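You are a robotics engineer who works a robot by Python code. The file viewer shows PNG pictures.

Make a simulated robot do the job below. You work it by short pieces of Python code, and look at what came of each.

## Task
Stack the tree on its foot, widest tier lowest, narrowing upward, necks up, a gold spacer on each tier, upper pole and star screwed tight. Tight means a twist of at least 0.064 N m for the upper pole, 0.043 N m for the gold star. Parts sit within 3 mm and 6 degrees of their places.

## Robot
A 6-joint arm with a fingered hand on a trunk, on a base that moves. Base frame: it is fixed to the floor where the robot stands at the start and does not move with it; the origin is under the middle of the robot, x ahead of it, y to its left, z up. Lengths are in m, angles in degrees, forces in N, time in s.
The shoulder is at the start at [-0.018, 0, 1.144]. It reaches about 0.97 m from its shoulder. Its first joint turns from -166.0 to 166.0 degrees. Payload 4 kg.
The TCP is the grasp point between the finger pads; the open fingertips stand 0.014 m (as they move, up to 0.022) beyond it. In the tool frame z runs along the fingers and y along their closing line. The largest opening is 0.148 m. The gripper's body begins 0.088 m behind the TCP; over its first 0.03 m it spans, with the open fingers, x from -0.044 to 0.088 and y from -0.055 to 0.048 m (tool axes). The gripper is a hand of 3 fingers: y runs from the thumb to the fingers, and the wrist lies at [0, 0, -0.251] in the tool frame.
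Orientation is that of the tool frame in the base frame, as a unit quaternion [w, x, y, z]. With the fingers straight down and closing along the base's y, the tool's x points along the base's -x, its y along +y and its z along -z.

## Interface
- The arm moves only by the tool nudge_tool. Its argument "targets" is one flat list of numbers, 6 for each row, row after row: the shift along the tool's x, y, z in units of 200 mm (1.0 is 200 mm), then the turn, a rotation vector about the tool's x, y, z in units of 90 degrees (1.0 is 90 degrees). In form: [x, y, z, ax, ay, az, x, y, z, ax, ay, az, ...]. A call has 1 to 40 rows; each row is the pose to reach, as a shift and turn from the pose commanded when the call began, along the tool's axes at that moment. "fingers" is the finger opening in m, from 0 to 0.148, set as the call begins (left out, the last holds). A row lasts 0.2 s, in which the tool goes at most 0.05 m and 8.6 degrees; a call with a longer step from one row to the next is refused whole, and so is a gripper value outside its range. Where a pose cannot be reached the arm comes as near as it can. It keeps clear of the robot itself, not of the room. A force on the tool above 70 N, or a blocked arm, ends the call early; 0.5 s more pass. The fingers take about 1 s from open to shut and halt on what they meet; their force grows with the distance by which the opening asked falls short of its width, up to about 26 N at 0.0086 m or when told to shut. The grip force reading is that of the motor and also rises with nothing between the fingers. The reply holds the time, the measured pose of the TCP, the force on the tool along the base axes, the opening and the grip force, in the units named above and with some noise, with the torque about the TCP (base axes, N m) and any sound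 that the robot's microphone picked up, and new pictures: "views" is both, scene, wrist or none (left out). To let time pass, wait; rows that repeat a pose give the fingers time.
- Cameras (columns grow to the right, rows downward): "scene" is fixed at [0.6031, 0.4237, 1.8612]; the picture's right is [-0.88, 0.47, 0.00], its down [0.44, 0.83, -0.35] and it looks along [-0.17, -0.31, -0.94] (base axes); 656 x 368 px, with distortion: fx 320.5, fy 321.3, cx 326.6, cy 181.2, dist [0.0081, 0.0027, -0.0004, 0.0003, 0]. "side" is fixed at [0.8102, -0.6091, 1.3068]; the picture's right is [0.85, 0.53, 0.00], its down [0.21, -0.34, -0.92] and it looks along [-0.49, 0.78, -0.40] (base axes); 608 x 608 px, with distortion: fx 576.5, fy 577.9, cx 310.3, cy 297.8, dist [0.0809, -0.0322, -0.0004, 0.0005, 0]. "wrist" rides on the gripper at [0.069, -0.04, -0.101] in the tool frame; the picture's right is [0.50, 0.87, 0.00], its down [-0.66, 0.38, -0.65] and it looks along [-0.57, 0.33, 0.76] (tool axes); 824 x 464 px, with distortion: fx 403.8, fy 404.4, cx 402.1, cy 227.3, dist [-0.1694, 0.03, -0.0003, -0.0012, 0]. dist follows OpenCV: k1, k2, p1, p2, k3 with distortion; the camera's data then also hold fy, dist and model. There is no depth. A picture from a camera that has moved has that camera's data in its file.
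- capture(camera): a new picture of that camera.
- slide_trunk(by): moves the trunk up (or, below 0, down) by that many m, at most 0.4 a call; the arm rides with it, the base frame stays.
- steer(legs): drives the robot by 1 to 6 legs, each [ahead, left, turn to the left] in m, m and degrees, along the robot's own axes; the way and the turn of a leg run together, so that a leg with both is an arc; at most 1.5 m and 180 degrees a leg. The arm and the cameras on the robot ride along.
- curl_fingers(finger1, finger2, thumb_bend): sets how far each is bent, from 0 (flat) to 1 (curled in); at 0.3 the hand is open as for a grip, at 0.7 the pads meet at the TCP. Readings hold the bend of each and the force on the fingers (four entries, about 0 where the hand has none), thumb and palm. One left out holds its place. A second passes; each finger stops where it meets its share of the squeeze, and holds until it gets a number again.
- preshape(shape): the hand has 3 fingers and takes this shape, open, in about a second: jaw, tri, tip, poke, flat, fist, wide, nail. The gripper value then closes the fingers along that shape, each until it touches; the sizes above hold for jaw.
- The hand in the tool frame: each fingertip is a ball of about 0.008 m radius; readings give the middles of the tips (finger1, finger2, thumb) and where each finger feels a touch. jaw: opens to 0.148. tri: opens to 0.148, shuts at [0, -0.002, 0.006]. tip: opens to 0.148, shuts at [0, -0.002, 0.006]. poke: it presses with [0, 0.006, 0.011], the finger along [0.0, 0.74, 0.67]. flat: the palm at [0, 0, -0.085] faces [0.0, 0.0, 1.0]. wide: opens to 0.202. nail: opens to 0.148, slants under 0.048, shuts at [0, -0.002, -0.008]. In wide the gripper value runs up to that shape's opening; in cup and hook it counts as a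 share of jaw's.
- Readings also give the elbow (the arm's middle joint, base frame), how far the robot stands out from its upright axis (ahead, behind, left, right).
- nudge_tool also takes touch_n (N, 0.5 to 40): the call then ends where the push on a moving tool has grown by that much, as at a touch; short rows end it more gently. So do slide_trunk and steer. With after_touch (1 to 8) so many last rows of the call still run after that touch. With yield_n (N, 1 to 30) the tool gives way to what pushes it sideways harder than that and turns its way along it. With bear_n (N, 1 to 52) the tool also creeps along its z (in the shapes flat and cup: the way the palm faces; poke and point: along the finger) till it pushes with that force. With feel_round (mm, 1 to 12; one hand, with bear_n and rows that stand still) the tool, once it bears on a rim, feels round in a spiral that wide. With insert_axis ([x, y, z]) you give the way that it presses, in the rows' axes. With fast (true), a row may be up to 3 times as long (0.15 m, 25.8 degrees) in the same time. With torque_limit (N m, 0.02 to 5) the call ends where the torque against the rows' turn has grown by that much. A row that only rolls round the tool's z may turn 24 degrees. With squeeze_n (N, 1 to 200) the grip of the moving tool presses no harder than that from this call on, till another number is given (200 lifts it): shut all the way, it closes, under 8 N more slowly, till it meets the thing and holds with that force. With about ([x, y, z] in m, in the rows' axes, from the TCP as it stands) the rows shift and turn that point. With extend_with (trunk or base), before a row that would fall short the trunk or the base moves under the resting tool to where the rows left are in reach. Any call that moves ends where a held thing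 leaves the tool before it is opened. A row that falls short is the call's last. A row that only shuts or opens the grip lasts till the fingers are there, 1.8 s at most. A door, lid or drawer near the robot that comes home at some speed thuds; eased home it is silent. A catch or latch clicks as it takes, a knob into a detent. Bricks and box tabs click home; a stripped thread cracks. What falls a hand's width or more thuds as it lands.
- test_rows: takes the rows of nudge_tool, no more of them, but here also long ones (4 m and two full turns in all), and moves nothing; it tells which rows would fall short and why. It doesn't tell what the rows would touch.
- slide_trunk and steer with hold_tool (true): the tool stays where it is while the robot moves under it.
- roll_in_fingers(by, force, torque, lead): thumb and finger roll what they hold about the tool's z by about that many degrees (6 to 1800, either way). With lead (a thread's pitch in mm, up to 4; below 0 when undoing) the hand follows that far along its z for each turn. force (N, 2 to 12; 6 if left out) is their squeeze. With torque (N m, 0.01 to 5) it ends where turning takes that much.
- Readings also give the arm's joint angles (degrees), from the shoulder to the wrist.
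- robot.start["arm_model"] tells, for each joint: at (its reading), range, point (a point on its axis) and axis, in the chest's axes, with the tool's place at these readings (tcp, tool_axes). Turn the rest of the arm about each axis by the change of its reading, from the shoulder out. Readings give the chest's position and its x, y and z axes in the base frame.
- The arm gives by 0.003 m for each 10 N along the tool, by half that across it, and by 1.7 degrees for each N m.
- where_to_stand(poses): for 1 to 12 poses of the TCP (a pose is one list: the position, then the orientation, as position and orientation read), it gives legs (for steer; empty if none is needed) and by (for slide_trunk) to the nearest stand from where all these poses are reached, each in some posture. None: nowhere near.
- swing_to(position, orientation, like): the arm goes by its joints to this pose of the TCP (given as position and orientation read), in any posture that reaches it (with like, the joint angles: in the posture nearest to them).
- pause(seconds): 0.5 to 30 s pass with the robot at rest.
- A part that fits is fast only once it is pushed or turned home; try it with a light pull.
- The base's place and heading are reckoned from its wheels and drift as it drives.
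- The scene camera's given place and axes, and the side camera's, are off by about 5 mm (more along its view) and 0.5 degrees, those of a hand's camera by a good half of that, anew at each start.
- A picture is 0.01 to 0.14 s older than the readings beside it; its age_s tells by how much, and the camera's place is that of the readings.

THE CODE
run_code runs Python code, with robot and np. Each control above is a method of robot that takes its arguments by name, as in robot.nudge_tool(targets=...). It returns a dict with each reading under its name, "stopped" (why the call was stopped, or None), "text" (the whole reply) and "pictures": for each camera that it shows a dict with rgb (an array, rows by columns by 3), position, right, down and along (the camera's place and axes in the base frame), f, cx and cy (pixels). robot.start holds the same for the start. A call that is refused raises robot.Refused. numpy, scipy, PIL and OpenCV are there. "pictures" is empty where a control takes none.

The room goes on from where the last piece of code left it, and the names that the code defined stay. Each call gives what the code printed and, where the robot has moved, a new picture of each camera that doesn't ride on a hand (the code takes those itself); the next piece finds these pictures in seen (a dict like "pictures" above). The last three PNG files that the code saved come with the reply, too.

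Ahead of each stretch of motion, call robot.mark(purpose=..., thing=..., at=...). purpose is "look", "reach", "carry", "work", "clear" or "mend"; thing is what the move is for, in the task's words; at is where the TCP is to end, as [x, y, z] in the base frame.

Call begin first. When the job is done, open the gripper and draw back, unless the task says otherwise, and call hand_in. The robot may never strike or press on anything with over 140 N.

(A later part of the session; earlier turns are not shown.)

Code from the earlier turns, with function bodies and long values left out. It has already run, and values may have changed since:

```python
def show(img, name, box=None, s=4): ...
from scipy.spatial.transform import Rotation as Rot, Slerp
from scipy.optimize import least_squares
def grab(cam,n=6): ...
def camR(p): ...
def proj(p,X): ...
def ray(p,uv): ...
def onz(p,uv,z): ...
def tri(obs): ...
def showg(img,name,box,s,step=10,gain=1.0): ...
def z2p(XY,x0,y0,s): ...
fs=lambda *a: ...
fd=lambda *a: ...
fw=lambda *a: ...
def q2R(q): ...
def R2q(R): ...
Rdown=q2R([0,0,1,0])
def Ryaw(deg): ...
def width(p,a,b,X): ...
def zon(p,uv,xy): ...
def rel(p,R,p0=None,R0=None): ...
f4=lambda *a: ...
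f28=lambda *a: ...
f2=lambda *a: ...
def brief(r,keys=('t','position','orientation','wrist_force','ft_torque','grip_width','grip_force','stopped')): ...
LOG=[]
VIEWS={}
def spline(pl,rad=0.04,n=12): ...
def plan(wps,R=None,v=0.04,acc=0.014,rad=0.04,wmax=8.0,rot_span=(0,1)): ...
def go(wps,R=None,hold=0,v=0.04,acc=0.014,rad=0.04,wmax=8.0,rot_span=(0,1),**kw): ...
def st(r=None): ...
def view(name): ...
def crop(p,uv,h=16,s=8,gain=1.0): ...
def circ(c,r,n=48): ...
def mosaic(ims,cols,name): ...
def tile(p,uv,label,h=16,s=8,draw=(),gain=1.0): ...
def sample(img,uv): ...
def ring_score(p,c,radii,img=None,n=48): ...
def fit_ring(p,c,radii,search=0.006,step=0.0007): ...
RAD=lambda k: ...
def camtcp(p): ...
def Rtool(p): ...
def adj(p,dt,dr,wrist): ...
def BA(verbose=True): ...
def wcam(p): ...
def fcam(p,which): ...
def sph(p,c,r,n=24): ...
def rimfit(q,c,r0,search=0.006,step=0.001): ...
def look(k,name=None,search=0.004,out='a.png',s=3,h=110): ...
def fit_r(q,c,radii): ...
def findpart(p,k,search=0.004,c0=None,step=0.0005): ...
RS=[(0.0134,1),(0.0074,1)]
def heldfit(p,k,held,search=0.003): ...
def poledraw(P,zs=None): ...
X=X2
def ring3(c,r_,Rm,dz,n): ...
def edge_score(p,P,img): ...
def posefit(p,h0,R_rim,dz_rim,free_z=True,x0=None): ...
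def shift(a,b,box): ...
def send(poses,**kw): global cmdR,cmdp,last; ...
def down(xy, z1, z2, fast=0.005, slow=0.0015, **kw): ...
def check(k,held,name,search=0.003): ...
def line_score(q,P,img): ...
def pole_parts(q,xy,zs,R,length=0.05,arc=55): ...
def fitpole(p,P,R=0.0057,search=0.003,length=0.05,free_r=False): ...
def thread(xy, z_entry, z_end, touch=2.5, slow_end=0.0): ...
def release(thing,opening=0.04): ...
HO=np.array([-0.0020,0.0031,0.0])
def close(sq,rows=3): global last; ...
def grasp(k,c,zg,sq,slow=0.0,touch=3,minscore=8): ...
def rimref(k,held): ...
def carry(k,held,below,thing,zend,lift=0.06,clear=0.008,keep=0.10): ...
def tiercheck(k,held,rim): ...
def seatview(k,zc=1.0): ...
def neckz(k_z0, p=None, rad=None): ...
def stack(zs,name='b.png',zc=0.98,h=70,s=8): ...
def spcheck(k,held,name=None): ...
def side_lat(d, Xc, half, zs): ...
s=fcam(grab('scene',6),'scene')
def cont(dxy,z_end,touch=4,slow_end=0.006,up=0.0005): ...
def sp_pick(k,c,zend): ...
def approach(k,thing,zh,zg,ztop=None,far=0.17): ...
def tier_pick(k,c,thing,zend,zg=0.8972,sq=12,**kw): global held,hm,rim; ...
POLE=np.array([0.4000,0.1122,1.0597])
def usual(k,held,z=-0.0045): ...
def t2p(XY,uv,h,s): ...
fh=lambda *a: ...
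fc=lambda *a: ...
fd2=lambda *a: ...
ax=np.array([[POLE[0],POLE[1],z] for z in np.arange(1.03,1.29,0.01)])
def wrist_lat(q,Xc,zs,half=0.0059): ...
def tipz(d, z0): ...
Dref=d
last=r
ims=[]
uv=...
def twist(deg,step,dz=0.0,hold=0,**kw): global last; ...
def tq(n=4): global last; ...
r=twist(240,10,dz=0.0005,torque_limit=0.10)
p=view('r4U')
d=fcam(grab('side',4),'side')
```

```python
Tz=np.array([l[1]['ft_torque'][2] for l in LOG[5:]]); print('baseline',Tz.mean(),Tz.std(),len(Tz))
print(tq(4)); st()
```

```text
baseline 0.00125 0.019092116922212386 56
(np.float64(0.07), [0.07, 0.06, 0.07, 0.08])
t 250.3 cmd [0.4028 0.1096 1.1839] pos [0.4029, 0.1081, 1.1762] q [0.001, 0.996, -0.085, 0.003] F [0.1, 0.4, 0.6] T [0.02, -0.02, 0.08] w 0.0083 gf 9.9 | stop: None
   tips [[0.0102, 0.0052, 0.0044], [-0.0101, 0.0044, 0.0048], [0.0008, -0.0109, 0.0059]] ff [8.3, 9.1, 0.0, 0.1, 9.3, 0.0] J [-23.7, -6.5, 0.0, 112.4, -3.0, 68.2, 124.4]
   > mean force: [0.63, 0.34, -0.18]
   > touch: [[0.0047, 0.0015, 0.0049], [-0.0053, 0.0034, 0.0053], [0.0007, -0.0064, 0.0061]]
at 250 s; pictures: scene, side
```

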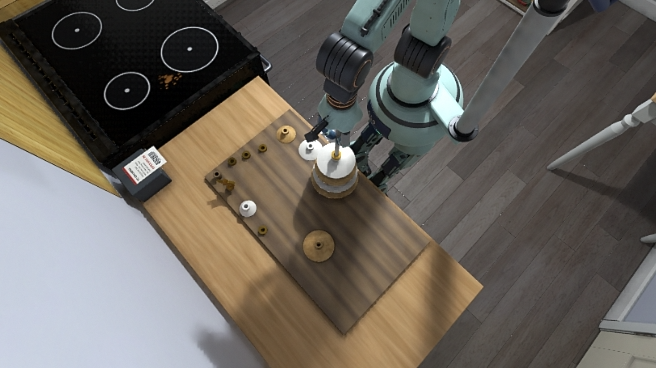

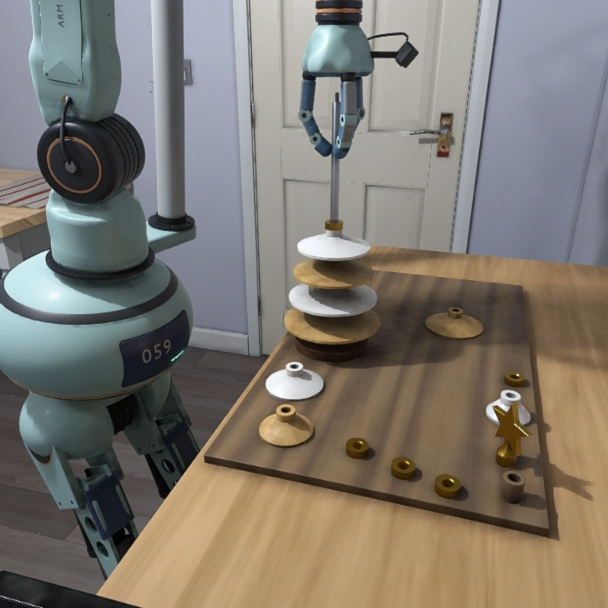

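```python
r=twist(15,2.5,fingers=0.0,squeeze_n=15,torque_limit=0.045); st()
p=view('r5U'); print(camtcp(p),np.degrees((Rdown.inv()*Rtool(p)).as_rotvec()))
print(tq(3)); st()
d=fcam(grab('side',4),'side'); print('tip',tipz(d,1.244))
uv=proj(d,[POLE[0],POLE[1],0.93])[0]
mosaic([tile(Dref,uv,'before',50,7,[],1.8),tile(d,uv,'now',50,7,[],1.8)],2,'b.png')
```

```text
t 252.1 cmd [0.4028 0.1096 1.1839] pos [0.4032, 0.1084, 1.1761] q [0.0, 0.977, -0.213, 0.003] F [-0.1, 0.6, -0.4] T [0.01, -0.05, 0.15] w 0.0073 gf 15.2 | stop: None
   tips [[0.0102, 0.0052, 0.0044], [-0.0101, 0.0044, 0.0048], [0.0, -0.01, 0.0058]] ff [13.5, 14.0, 0.0, 0.0, 13.5, 0.1] J [-23.7, -6.5, 0.0, 112.3, -2.9, 68.2, 139.2]
   > touch: [[0.0049, 0.0031, 0.0051], [-0.0062, 0.0034, 0.0046], [0.0, -0.0049, 0.0053]]
   > joints allow a turn about the tool's z of: [30.0, -310.0]
[0.4028 0.113  1.1772] [   0.1996    0.0068 -155.408 ]
(np.float64(0.1366666666666667), [0.14, 0.15, 0.12])
t 253.6 cmd [0.4028 0.1096 1.1839] pos [0.4016, 0.1098, 1.1763] q [0.0, 0.977, -0.213, 0.003] F [0.6, 0.9, 0.3] T [0.02, -0.01, 0.12] w 0.0073 gf 15.2 | stop: None
   tips [[0.0102, 0.0052, 0.0044], [-0.0101, 0.0044, 0.0048], [0.0, -0.01, 0.0058]] ff [13.3, 14.1, 0.0, 0.0, 13.5, 0.0] J [-23.7, -6.5, 0.0, 112.3, -2.9, 68.2, 139.2]
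   > mean force: [0.85, 0.78, -0.26]
   > touch: [[0.0054, 0.0028, 0.0047], [-0.0059, 0.0032, 0.006], [-0.0002, -0.0043, 0.0054]]
tip 1.2514818625381234
at 254 s; pictures: scene, side, b.png
```

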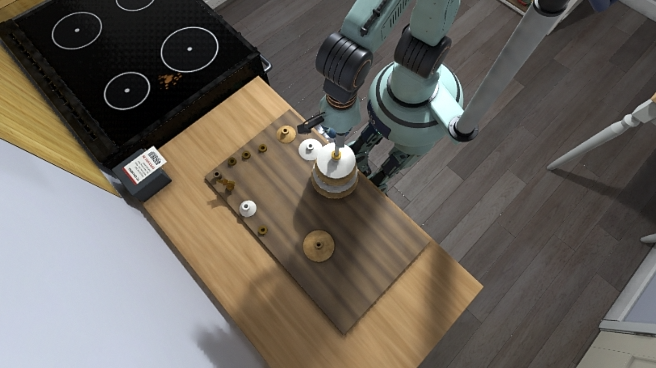

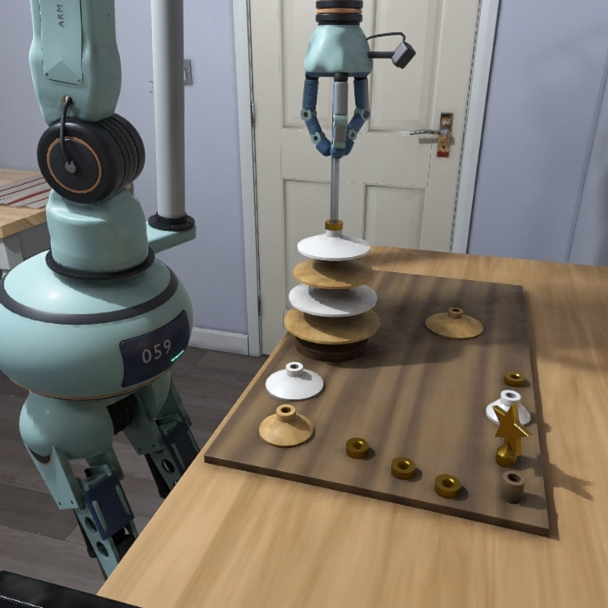

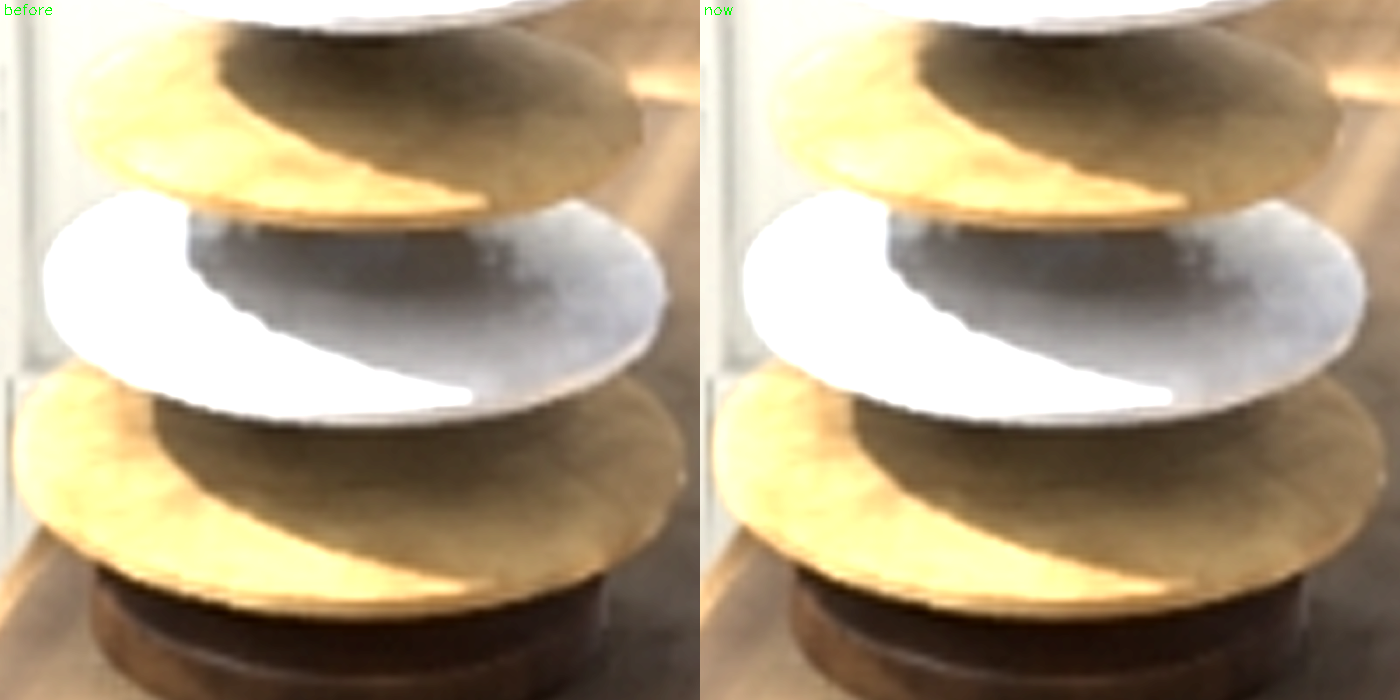

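```python
p=VIEWS['r5U']; Rm=Rtool(p); zax=Rm.apply([0,0,1]); print(zax)
yaw=np.degrees((Rdown.inv()*Rm).as_rotvec())[2]%360+0.3
tilt=Rot.align_vectors([[0.005,-0.004,-1]],[[0,0,-1]])[0]
cmdR=tilt*Rdown*Rot.from_euler('z',yaw,degrees=True); cmdp=np.array([0.402,0.1093,1.1765])
POLE=np.array([0.4003,0.1122,1.2432])
robot.mark(purpose='clear',thing='upper pole',at=[0.402,0.109,1.29])
r=send([(cmdp,cmdR)],fingers=0.04); st()
d=fcam(grab('side',4),'side')
k='T5'; hov=np.array([X[k][0],X[k][1],0.922])-HO-[0.0008,-0.0006,0]
ps=plan([[cmdp[0],cmdp[1],1.295],[hov[0],hov[1],1.27],hov],rad=[0.025,0.07],acc=0.009)
ps+= [ps[-1]]*2; n=len(ps); print(n)
def rolled(ps,yaw0,yaw1,i0,i1,tilt0=None):
    out=[]
    for i,(p_,_) in enumerate(ps):
        u=np.clip((i+1-i0)/(i1-i0),0,1); T=Rot.identity() if tilt0 is None else Rot.from_rotvec(tilt0.as_rotvec()*(1-u))
        out.append((p_,T*Rdown*Rot.from_euler('z',yaw0+(yaw1-yaw0)*u,degrees=True)))
    return out
ps=rolled(ps,yaw,0,1,11,tilt)
for p_,R_ in ps: print(p_,round(np.degrees((Rdown.inv()*R_).as_rotvec())[2]%360,1))
t=robot.test_rows(targets=[float(x) for p_,R_ in ps for x in rel(p_,R_)]); print(t['text'])
```

```text
[ 0.0024 -0.0006 -1.    ]
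t 254.7 cmd [0.402  0.1093 1.1765] pos [0.4014, 0.1095, 1.1763] q [0.0, 0.977, -0.214, 0.002] F [0.1, 0.6, 0.4] T [-0.02, -0.01, -0.02] w 0.0402 gf 0.0 | stop: None
   tips [[0.0239, 0.0143, 0.0063], [-0.024, 0.0144, 0.0058], [-0.0002, -0.0278, 0.0058]] ff [0.0, 0.0, 0.0, 0.0, 0.0, 0.0] J [-23.7, -6.5, 0.0, 112.3, -2.9, 68.2, 139.4]
   > mean force: [0.09, 0.38, 0.25]
   > joints allow a turn about the tool's z of: [30.0, -310.0]
22
[0.402  0.1093 1.1854] 204.9
[0.402  0.1093 1.2033] 184.4
[0.402  0.1093 1.2301] 163.9
[0.402  0.1093 1.2658] 143.4
[0.4159 0.1251 1.2924] 122.9
[0.442  0.1548 1.2881] 102.4
[0.468  0.1844 1.2837] 82.0
[0.4941 0.214  1.2792] 61.5
[0.5197 0.2431 1.2714] 41.0
[0.5399 0.2661 1.2473] 20.5
[0.5476 0.2748 1.2098] 0.0
[0.5479 0.2752 1.1701] 0.0
[0.5479 0.2752 1.1304] 0.0
[0.5479 0.2752 1.0907] 0.0
[0.5479 0.2752 1.051 ] 0.0
[0.5479 0.2752 1.0113] 0.0
[0.5479 0.2752 0.9756] 0.0
[0.5479 0.2752 0.9488] 0.0
[0.5479 0.2752 0.9309] 0.0
[0.5479 0.2752 0.922 ] 0.0
[0.5479 0.2752 0.922 ] 0.0
[0.5479 0.2752 0.922 ] 0.0
would fall short: row 10, 11, 12, 13, 14, 15, 16, 17, 18, 19, 20, 21, 22 (row 10: joint 6 at its end (1 is at the shoulder); short by 0.018 m and 150.0 degrees; another posture of the arm reaches the last pose; with extend_with the robot looks for a place from which the rows are in reach)
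fingertips at the last pose, as now bent (base frame): [[0.523, 0.289, 0.915], [0.571, 0.288, 0.915], [0.547, 0.246, 0.915]]
at 255 s; pictures: scene, side
```

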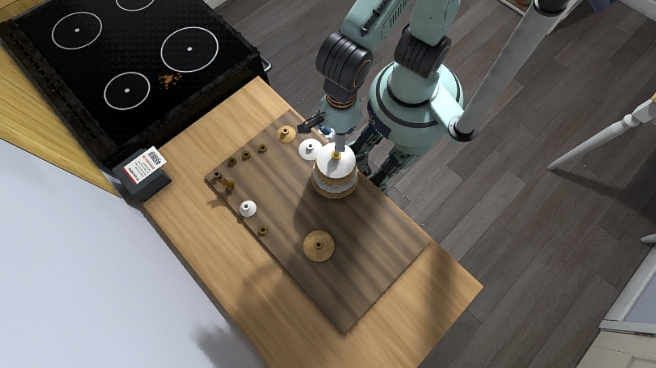

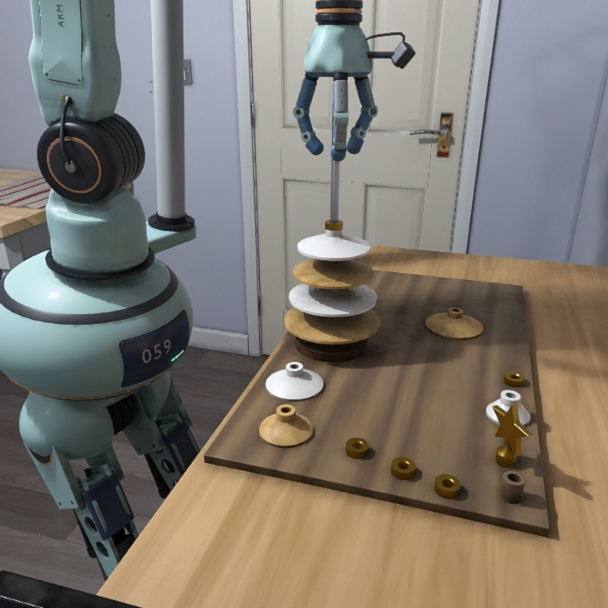

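```python
def rows_of(poses):
    rows=[]; prev=np.zeros(3)
    for p_,R_ in poses:
        x=np.array(rel(p_,R_)); rv=x[3:]; n=np.linalg.norm(rv)
        if n>1e-9:
            alt=rv*(1-4/n)
            if np.linalg.norm(alt-prev)<np.linalg.norm(rv-prev): rv=alt
        prev=rv; rows+=list(x[:3])+list(rv)
    return [float(v) for v in rows]
def send(poses,**kw):
    global cmdp,cmdR,last
    rows=rows_of(poses); p0=cmdp.copy(); R0=cmdR
    r=robot.nudge_tool(targets=rows,**kw); last=r
    if r['stopped'] or any(k in kw for k in('bear_n','yield_n')):
        p=robot.capture(camera='wrist')['pictures']['wrist']; t=camtcp(p)
        if r['stopped'] and "row's line" in r['stopped'] and 'bear_n' not in kw:
            PL=[p0]+[np.array(a) for a,_ in poses]; best=None
            for a,b in zip(PL[:-1],PL[1:]):
                u=np.clip((t-a)@(b-a)/max((b-a)@(b-a),1e-12),0,1); x=a+u*(b-a); dd=np.linalg.norm(x-t)
                if best is None or dd<best[0]: best=(dd,x)
            cmdp=best[1]
        else: cmdp=t
        cmdR=poses[-1][1] if (R0.inv()*poses[-1][1]).magnitude()<1e-4 else Rtool(p)
    else: cmdp,cmdR=np.array(poses[-1][0],float),poses[-1][1]
    LOG.append((cmdp.copy(),{k:v for k,v in r.items() if k!='pictures'}))
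    return r
print(robot.test_rows(targets=rows_of(ps))['text'])
AM=robot.start['arm_model']; CH=np.array(last['chest position']); CA=np.array(last['chest axes']).T
def fk(J):
    R=np.eye(3); t=np.zeros(3); P=[]
    for j in range(7):
        pt=np.array(AM['point'][j]); a=np.array(AM['axis'][j]); P.append(CH+CA@(R@pt+t))
        if np.linalg.norm(a)<0.5: continue
        Rj=Rot.from_rotvec(a/np.linalg.norm(a)*np.radians(J[j]-AM['at'][j])).as_matrix(); t=R@(pt-Rj@pt)+t; R=R@Rj
    return np.array(P),CH+CA@(R@np.array(AM['tcp'])+t),CA@R@np.array(AM['tool_axes']).T
def ik(p_,R_=None,J0=None):
    R_=Rdown if R_ is None else R_; idx=[0,1,3,4,5,6]; J0=np.array([-20,40,0,80,0,50,-70.]) if J0 is None else J0
    def f(x):
        J=J0.copy(); J[idx]=x; P,t,R=fk(J); return np.r_[t-p_,0.3*(R_.inv()*Rot.from_matrix(R)).as_rotvec()]
    o=least_squares(f,J0[idx]); J=J0.copy(); J[idx]=o.x; return J,o.cost
print(fk(last['joint angles'])[1],last['position'],fk(last['joint angles'])[0][3],last['elbow'])
def armclear(p_,top,R_=None):
    J,c=ik(np.array(p_,float),R_); P,_,_=fk(J); pole=np.c_[np.full(40,POLE[0]),np.full(40,POLE[1]),np.linspace(1.05,top,40)]; out=[]
    for a,b in((P[1],P[3]),(P[3],P[5])):
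        S=a+np.linspace(0,1,80)[:,None]*(b-a); D=np.linalg.norm(S[:,None]-pole[None],axis=-1); i,j=np.unravel_index(D.argmin(),D.shape); out.append((round(D.min(),3),np.round(S[i]-pole[j],3)))
    return np.round(J,1),np.round(P[3],3),out
for k_,z_ in [('T5',.897),('Sd',.878),('T6',.897),('T7',.897),('T8',.897),('Sa',.878),('Sb',.878),('Sc',.878),('star',.88)]:
    print(k_,*armclear([X[k_][0]+.002,X[k_][1]-.003,z_],1.245))
```

```text
every row is in reach
fingertips at the last pose, as now bent (base frame): [[0.523, 0.289, 0.915], [0.571, 0.288, 0.915], [0.547, 0.246, 0.915]]
[0.4025 0.1092 1.1763] [0.4014, 0.1095, 1.1763] [ 0.0958 -0.0283  1.5189] [0.0964, -0.0275, 1.5173]
T5 [-31.7  42.8   0.   86.9  -4.7  45.  -55.1] [0.324 0.122 1.365] [(np.float64(0.141), array([-0.089,  0.002,  0.109])), (np.float64(0.077), array([0.001, 0.062, 0.046]))]
Sd [-15.9  53.8   0.   65.7  -2.1  54.4 -73. ] [0.39  0.062 1.299] [(np.float64(0.074), array([-0.011, -0.05 ,  0.054])), (np.float64(0.057), array([ 0.03 , -0.038,  0.03 ]))]
T6 [  0.2  21.2   0.  132.1   0.1  20.3 -90.2] [ 0.265 -0.027  1.459] [(np.float64(0.269), array([-0.193, -0.139,  0.126])), (np.float64(0.14), array([-0.001, -0.14 ,  0.001]))]
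T7 [  12.9   26.3    0.   120.9    3.2   26.6 -105.7] [ 0.287 -0.071  1.44 ] [(np.float64(0.27), array([-0.177, -0.171,  0.112])), (np.float64(0.213), array([-0.009, -0.211,  0.028]))]
T8 [ -8.1  51.2   0.   67.2  -1.1  55.3 -81.3] [0.392 0.018 1.313] [(np.float64(0.116), array([-0.017, -0.095,  0.064])), (np.float64(0.104), array([ 0.037, -0.087,  0.043]))]
Sa [   9.1   36.9    0.   102.1    1.8   34.7 -100.6] [ 0.339 -0.067  1.391] [(np.float64(0.229), array([-0.114, -0.171,  0.099])), (np.float64(0.202), array([ 0.021, -0.194,  0.05 ]))]
Sb [  8.5  43.4   0.   87.8   1.4  42.5 -99.5] [ 0.366 -0.069  1.358] [(np.float64(0.208), array([-0.081, -0.174,  0.08 ])), (np.float64(0.201), array([ 0.024, -0.19 ,  0.06 ]))]
Sc [  7.8  50.    0.   73.4   1.1  50.3 -98.5] [ 0.388 -0.069  1.32 ] [(np.float64(0.191), array([-0.05 , -0.176,  0.055])), (np.float64(0.194), array([ 0.013, -0.185,  0.058]))]
star [  0.1  55.1   0.   62.    0.   56.5 -90.1] [ 0.405 -0.027  1.29 ] [(np.float64(0.144), array([-0.017, -0.139,  0.036])), (np.float64(0.145), array([ 0.021, -0.139,  0.037]))]
at 255 s; pictures: scene, side
```

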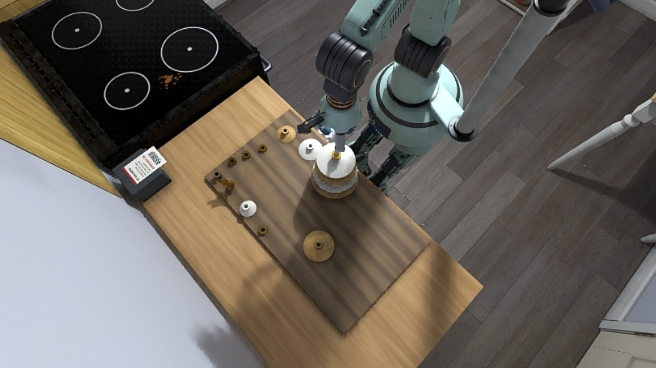

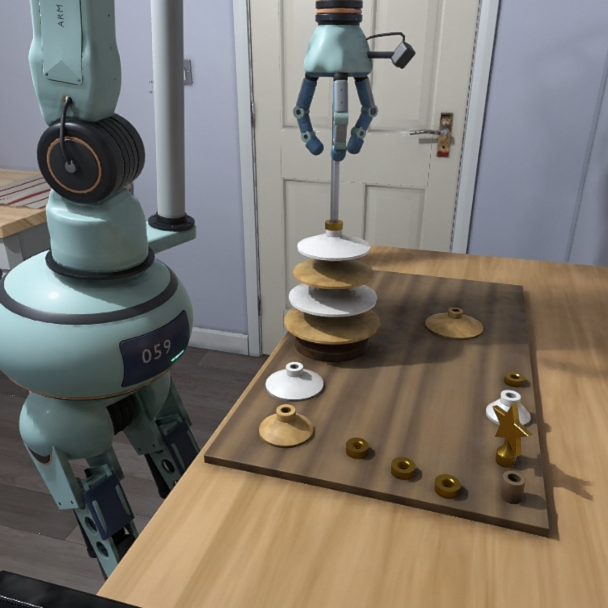

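```python
robot.mark(purpose='reach',thing='fifth tier',at=[float(hov[0]),float(hov[1]),0.897])
r=send(ps); st()
k='T5'; c=look(k,'h'+k,search=0.006); p=VIEWS['hT5']; print('orientation error',np.degrees((Rdown.inv()*Rtool(p)).as_rotvec()),'tcp-cmd',(camtcp(p)-cmdp)*1e3)
d=fcam(grab('side',4),'side'); print('tip',tipz(d,1.244))
s=fcam(grab('scene',4),'scene')
mosaic([tile(d,proj(d,POLE)[0],'side',70,5,[ax],1.2),tile(s,proj(s,POLE)[0],'scene',70,5,[ax],1.2)],2,'b.png')
```

```text
Traceback (most recent call last):
  File "code77", line 3, in <module>
    r=send(ps); st()
  File "code76", line 14, in send
    r=robot.nudge_tool(targets=rows,**kw); last=r
Refused: row 2 steps farther than a row can; nothing moved
at 255 s; pictures: scene, side
```

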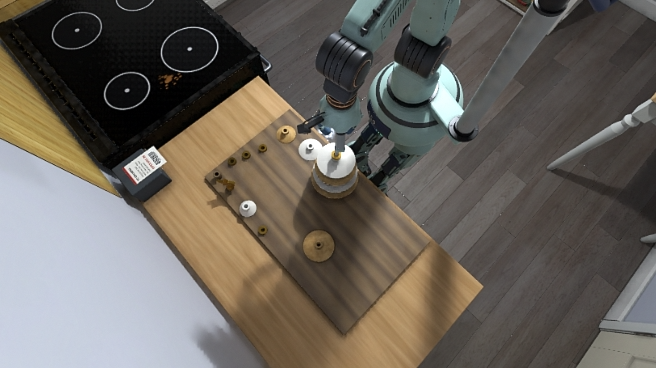

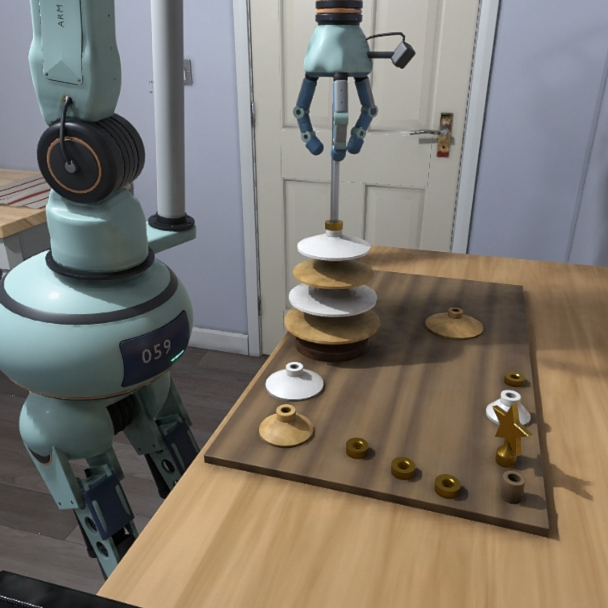

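```python
ps=plan([[cmdp[0],cmdp[1],1.295],[hov[0],hov[1],1.27],hov],rad=[0.025,0.07],acc=0.008,v=0.029)
n=len(ps); print(n); ps+=[ps[-1]]*2
ps=rolled(ps,yaw,0,0,max(25,n-1),tilt)
robot.mark(purpose='reach',thing='fifth tier',at=[float(hov[0]),float(hov[1]),0.897])
r=send(ps); st()
k='T5'; c=look(k,'h'+k,search=0.006); p=VIEWS['hT5']; print('orientation error',np.degrees((Rdown.inv()*Rtool(p)).as_rotvec()),'tcp-cmd',(camtcp(p)-cmdp)*1e3)
d=fcam(grab('side',4),'side'); print('tip',tipz(d,1.244))
s=fcam(grab('scene',4),'scene')
mosaic([tile(d,proj(d,POLE)[0],'side',70,5,[ax],1.2),tile(s,proj(s,POLE)[0],'scene',70,5,[ax],1.2)],2,'b.png')
```

```text
26
t 260.5 cmd [0.5479 0.2752 0.922 ] pos [0.5456, 0.2756, 0.9221] q [-0.003, 0.004, 1.0, -0.001] F [0.1, -0.5, 0.6] T [-0.01, -0.01, 0.01] w 0.0403 gf 0.0 | stop: None
   tips [[0.0239, 0.0143, 0.0063], [-0.024, 0.0144, 0.0058], [-0.0002, -0.0278, 0.0058]] ff [0.0, 0.1, 0.0, 0.1, 0.0, 0.1] J [-32.0, 40.5, 0.0, 86.6, -4.4, 48.1, -54.9]
   > mean force: [-0.09, -0.02, -0.33]
   > joints allow a turn about the tool's z of: [220.0, -110.0]
T5 at [0.5458 0.2786 0.8947] shift mm [-0.9561  0.9745  0.    ] score 10.0 tcp [0.5465 0.2757 0.9225]
orientation error [0.0345 0.3668 0.3873] tcp-cmd [-1.435   0.5029  0.5367]
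tip 1.244714398034821
at 261 s; pictures: scene, side, a.png, b.png
```

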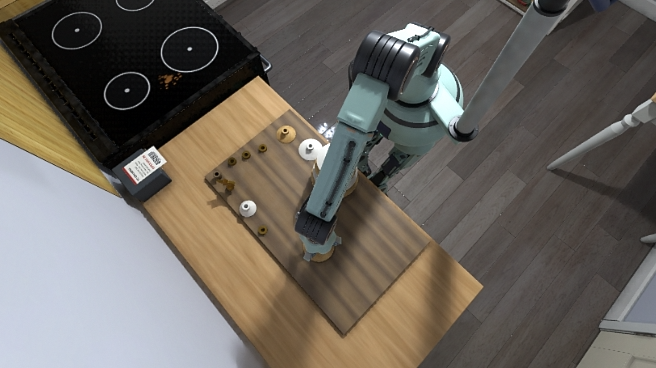

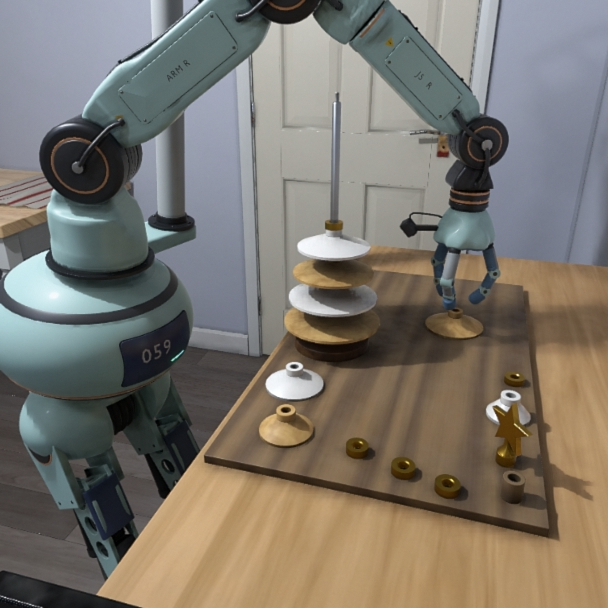

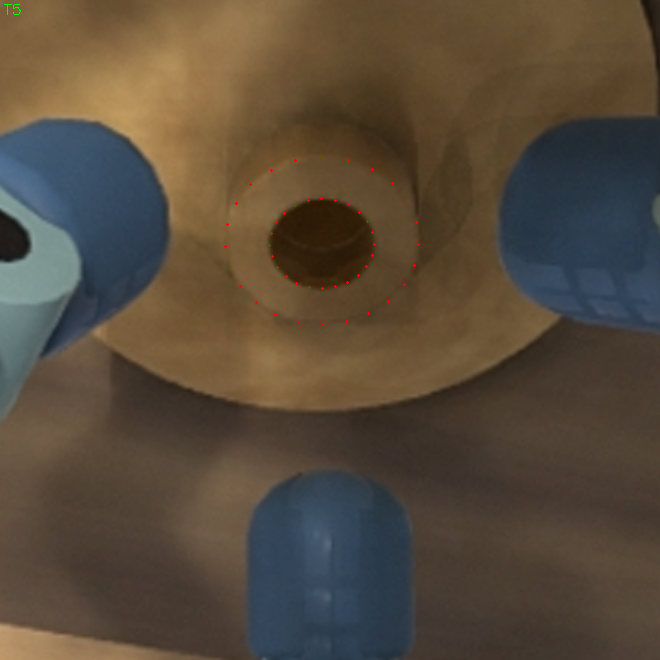

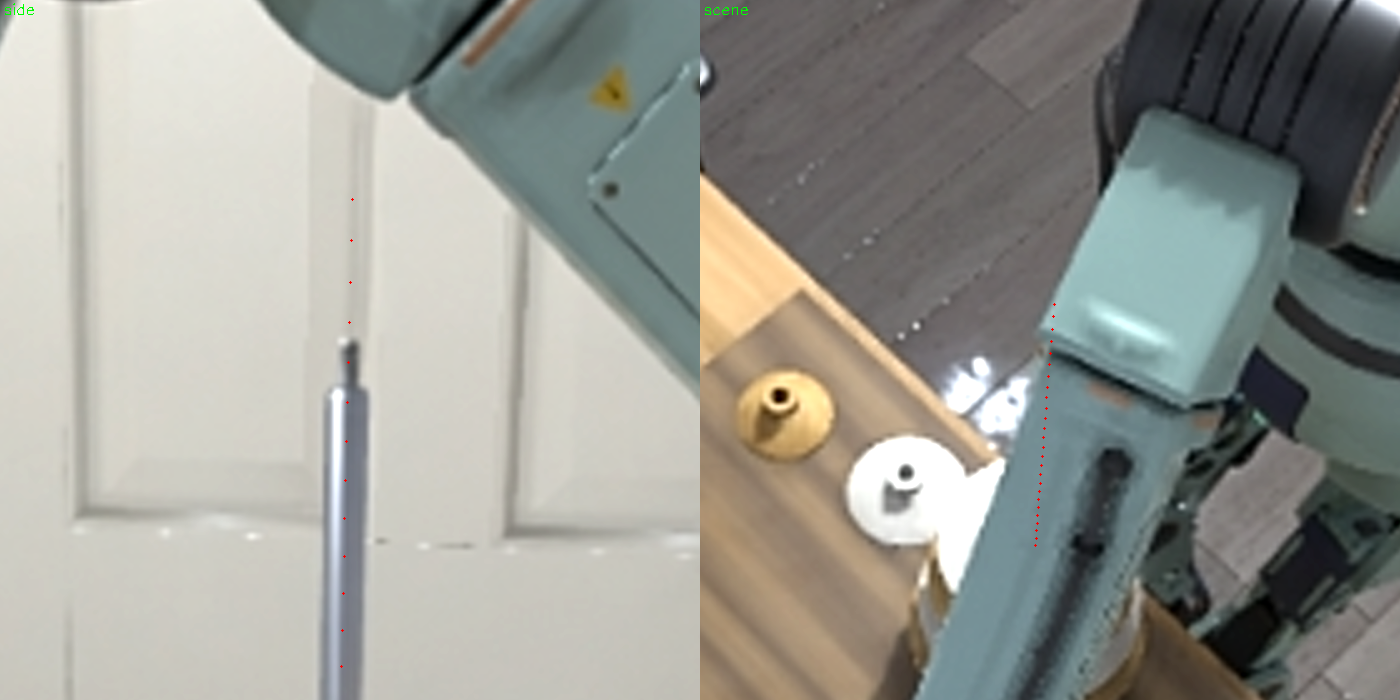

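```python
POLE=np.array([0.4003,0.1122,1.2440])
cmdR=Rdown*Rot.from_rotvec(np.radians([0.06,0.38,0.39])); cmdp=np.array([0.5463,0.2757,0.9224])
def down(xy,z1,z2,fast=0.005,slow=0.0015,R=None,**kw):
    R=Rdown if R is None else R
    ps=[]; z=cmdp[2]; p0=cmdp[:2].copy(); n1=max(1,int(np.ceil(abs(z-z1)/fast-1e-6)))
    for i in range(1,n1+1):
        u=min(1,i/max(1,min(n1,3))); ps.append((np.r_[p0+(np.array(xy)-p0)*u,z+(z1-z)*i/n1],R))
    n2=int(np.ceil(abs(z1-z2)/slow-1e-6))
    for i in range(1,n2+1): ps.append((np.r_[xy,z1+(z2-z1)*i/n2],R))
    return send(ps,**kw)
tier_pick(k,c,'fifth tier',1.164,zg=0.8968,lift=0.15,keep=0.11)
p=VIEWS['oT5']; print(np.degrees((Rdown.inv()*Rtool(p)).as_rotvec()))
```

```text
t 262.1 cmd [0.5476 0.2756 0.8968] pos [0.5486, 0.2737, 0.8951] q [0.003, 0.0, 1.0, 0.001] F [-0.1, 0.3, 0.0] T [-0.02, 0.02, 0.0] w 0.0403 gf 0.0 | stop: None
   tips [[0.0239, 0.0143, 0.0063], [-0.024, 0.0144, 0.0058], [-0.0002, -0.0278, 0.0058]] ff [0.0, 0.0, 0.0, 0.0, 0.0, 0.0] J [-31.7, 43.0, 0.0, 86.9, -4.9, 44.6, -55.1]
   > joints allow a turn about the tool's z of: [220.0, -110.0]
before closing: off centre mm [-0.7945  0.641 ] score 11.5 z 0.8967573368827214
t 263.8 cmd [0.5476 0.2756 0.8968] pos [0.5486, 0.2734, 0.8957] q [0.003, 0.0, 1.0, 0.001] F [-0.7, -1.4, 2.3] T [0.01, 0.06, 0.01] w 0.0168 gf 11.7 | stop: None
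   tips [[0.0165, 0.0099, 0.006], [-0.0151, 0.0091, 0.0057], [0.0005, -0.0148, 0.0055]] ff [11.2, 9.8, 0.1, 0.0, 11.9, 0.0] J [-31.7, 42.8, 0.0, 87.1, -4.7, 44.6, -55.2]
   > mean force: [-0.17, -0.43, 0.94]
   > touch: [[0.012, 0.0088, 0.0083], [-0.0114, 0.0066, 0.0068], [-0.0002, -0.0097, 0.0057]]
   > joints allow a turn about the tool's z of: [220.0, -110.0]
T5 at [0.5456 0.2792 0.8947] shift mm [-0.6223  0.5633  0.    ] score 9.5 tcp [0.5481 0.2744 0.897 ]
held [-0.0025  0.0048 -0.0023]
rim (np.float32(5.2264576), np.float64(0.048100000000000004), np.float64(-0.027))
t 267.7 cmd [0.4028 0.1074 1.2855] pos [0.4034, 0.1052, 1.2854] q [0.003, 0.0, 1.0, 0.001] F [-0.3, -0.7, -0.2] T [0.0, 0.0, 0.03] w 0.0168 gf 8.4 | stop: None
   tips [[0.0165, 0.0099, 0.006], [-0.0153, 0.0091, 0.0055], [0.0, -0.0151, 0.0066]] ff [7.6, 7.5, 0.1, 0.0, 9.1, 0.0] J [-23.9, -8.6, 0.0, 96.4, -2.6, 86.1, -66.2]
   > mean force: [-0.01, -0.05, -1.11]
   > touch: [[0.0116, 0.0071, 0.0066], [-0.0109, 0.0046, 0.0066], [-0.0001, -0.0103, 0.006]]
   > joints allow a turn about the tool's z of: [230.0, -100.0]
tcp-cmd mm [-0.5538 -1.6516  0.1373] neck shift [-0.2178 -0.6087] tilt [ 1.1975 -0.7174] score 24.8 bore-pole mm [-0.5212 -1.8423]
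[-0.139  -0.2027 -0.2041]
at 268 s; pictures: scene, side, a.png
```

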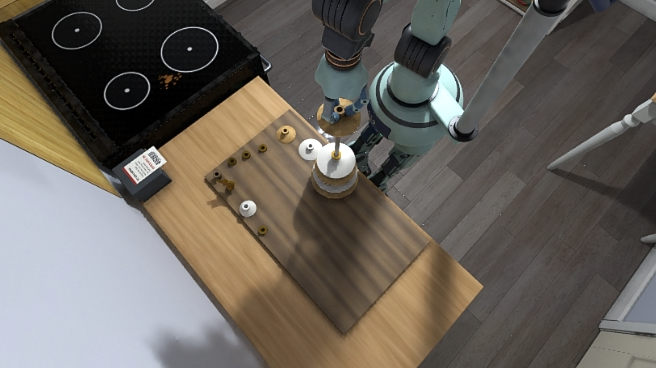

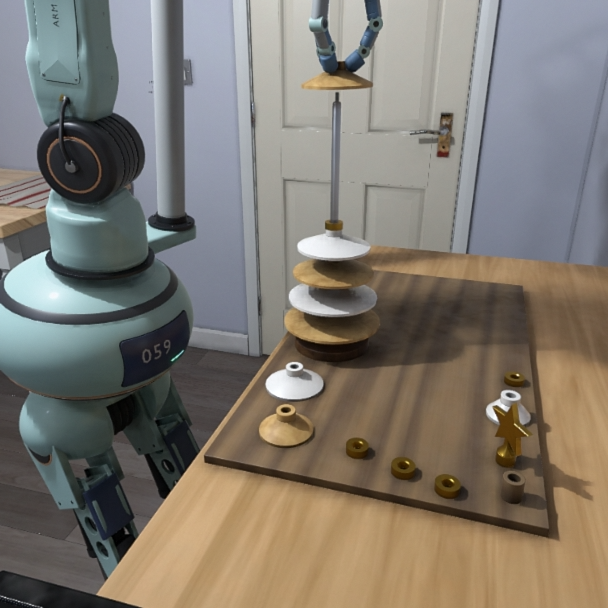

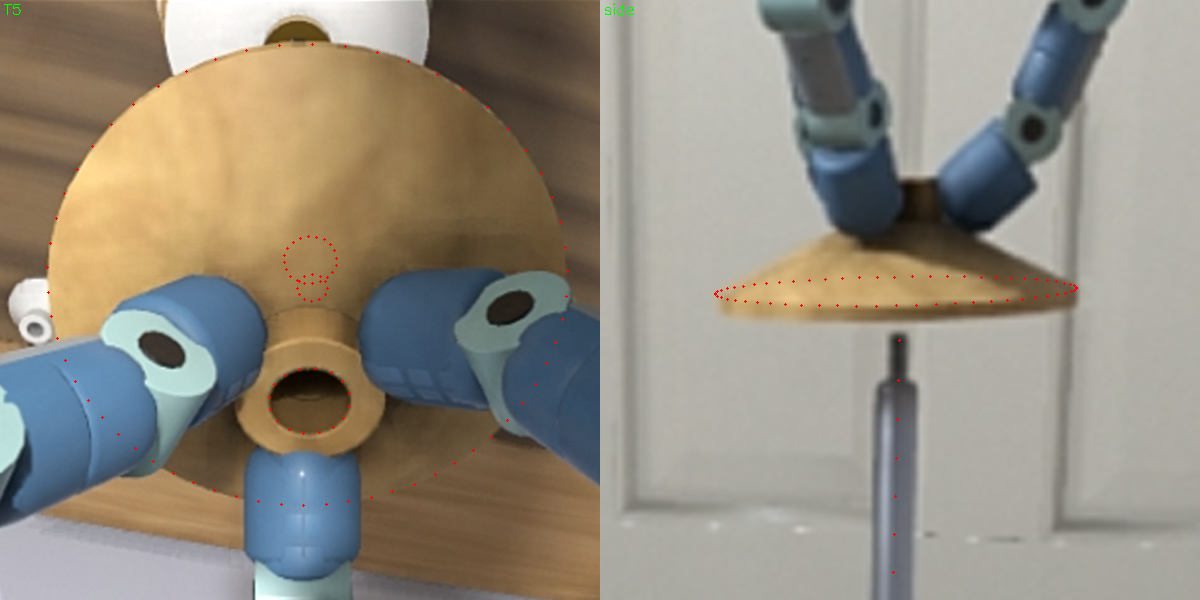

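```python
r=thread(cmdp[:2]+[-0.0001,0.0014],1.2323+0.0335,1.164,touch=3.5)
seatview(k,1.17)
```

```text
t 273.4 cmd [0.4027 0.1088 1.164 ] pos [0.403, 0.107, 1.162] q [0.003, 0.0, 1.0, 0.001] F [-0.1, 0.4, 0.2] T [-0.02, 0.01, -0.04] w 0.0172 gf 9.0 | stop: None
   tips [[0.0162, 0.01, 0.005], [-0.0153, 0.0091, 0.0055], [0.0001, -0.015, 0.0069]] ff [7.6, 7.7, 0.0, 0.1, 8.5, 0.0] J [-23.0, -5.9, 0.0, 114.1, -2.7, 65.7, -66.1]
   > touch: [[0.0122, 0.007, 0.007], [-0.011, 0.0055, 0.0058], [-0.0001, -0.0099, 0.0074]]
   > joints allow a turn about the tool's z of: [230.0, -100.0]
tcp [0.4026 0.1067 1.1636]
at 273 s; pictures: scene, side, a.png
```

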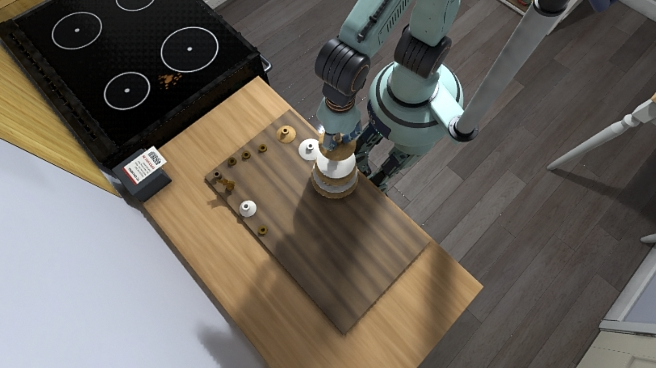

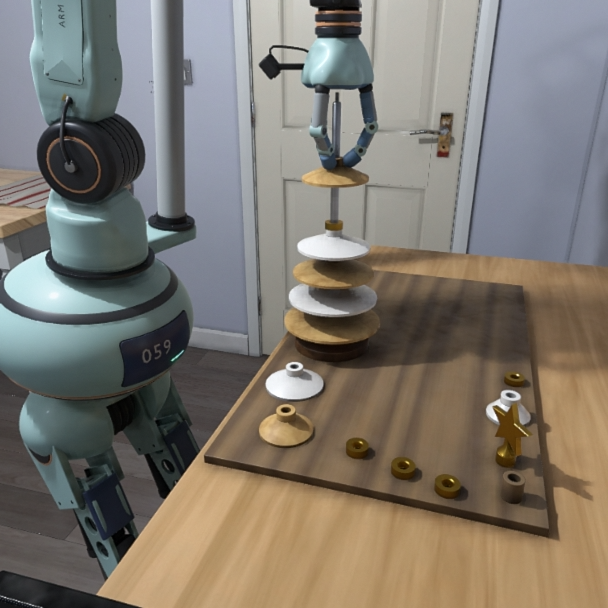

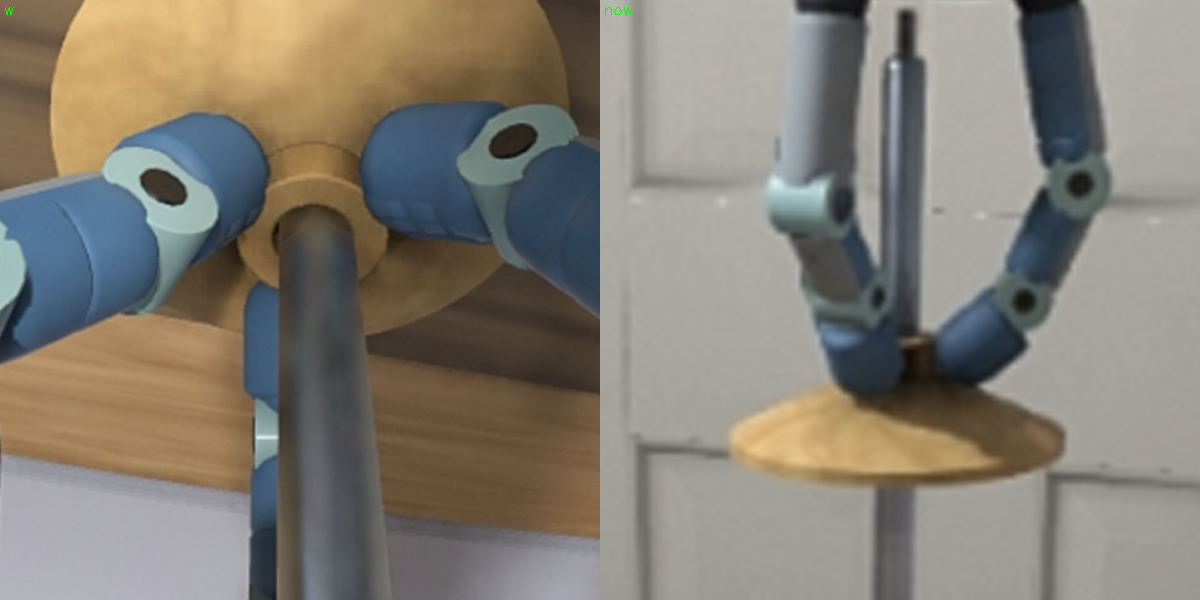

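```python
release('fifth tier')
cmdR=Rdown*Rot.from_rotvec(np.radians([-0.08,-0.22,-0.1])); cmdp=cmdp+[0,-0.0015,0]
def approach(k,thing,zh,zg,out=0.0):
    hov=np.array([X[k][0],X[k][1],zh])-HO-[0.0005,-0.0003,0]
    robot.mark(purpose='reach',thing=thing,at=[float(hov[0]),float(hov[1]),zg])
    a=cmdp.copy(); dv=hov[:2]-a[:2]; D=np.linalg.norm(dv); u=dv/D; ztop=max(POLE[2]+0.05,a[2]+0.035)
    far=min(D,0.19)
    wps=[[a[0],a[1],ztop],[*(a[:2]+u*(far+out)),ztop-0.025],[hov[0],hov[1],zh+0.06],hov]
    r=go(wps,R=Rdown,rad=[0.025,0.06,0.04],hold=2,acc=0.009); st()
    c=look(k,'h'+k); print('orientation error',np.degrees((Rdown.inv()*Rtool(VIEWS['h'+k])).as_rotvec())); return c
k='Sa'; c=approach(k,'gold spacer',0.905,0.878)
stack([1.057,1.067,1.098],zc=1.08,h=55)
```

```text
released: w 0.0401 F [-0.5, 0.1, 0.7] []
t 279.3 cmd [ 0.5632 -0.1074  0.905 ] pos [0.5634, -0.109, 0.9018] q [0.003, 0.0, 1.0, 0.001] F [0.0, 0.9, -0.1] T [-0.02, -0.02, -0.04] w 0.0398 gf 0.0 | stop: None
   tips [[0.0244, 0.0142, 0.0064], [-0.0239, 0.0136, 0.006], [0.0002, -0.0285, 0.006]] ff [0.1, 0.0, 0.0, 0.1, 0.1, 0.0] J [9.4, 34.1, 0.0, 102.3, 1.9, 37.1, -101.0]
   > mean force: [0.07, 0.07, -0.26]
   > joints allow a turn about the tool's z of: [270.0, -70.0]
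Sa at [ 0.5619 -0.1049  0.8738] shift mm [ 0.1971 -0.3254  0.    ] score 13.5 tcp [ 0.5642 -0.1093  0.9023]
orientation error [-0.0944 -0.2711 -0.1153]
at 279 s; pictures: scene, side, a.png, b.png
```

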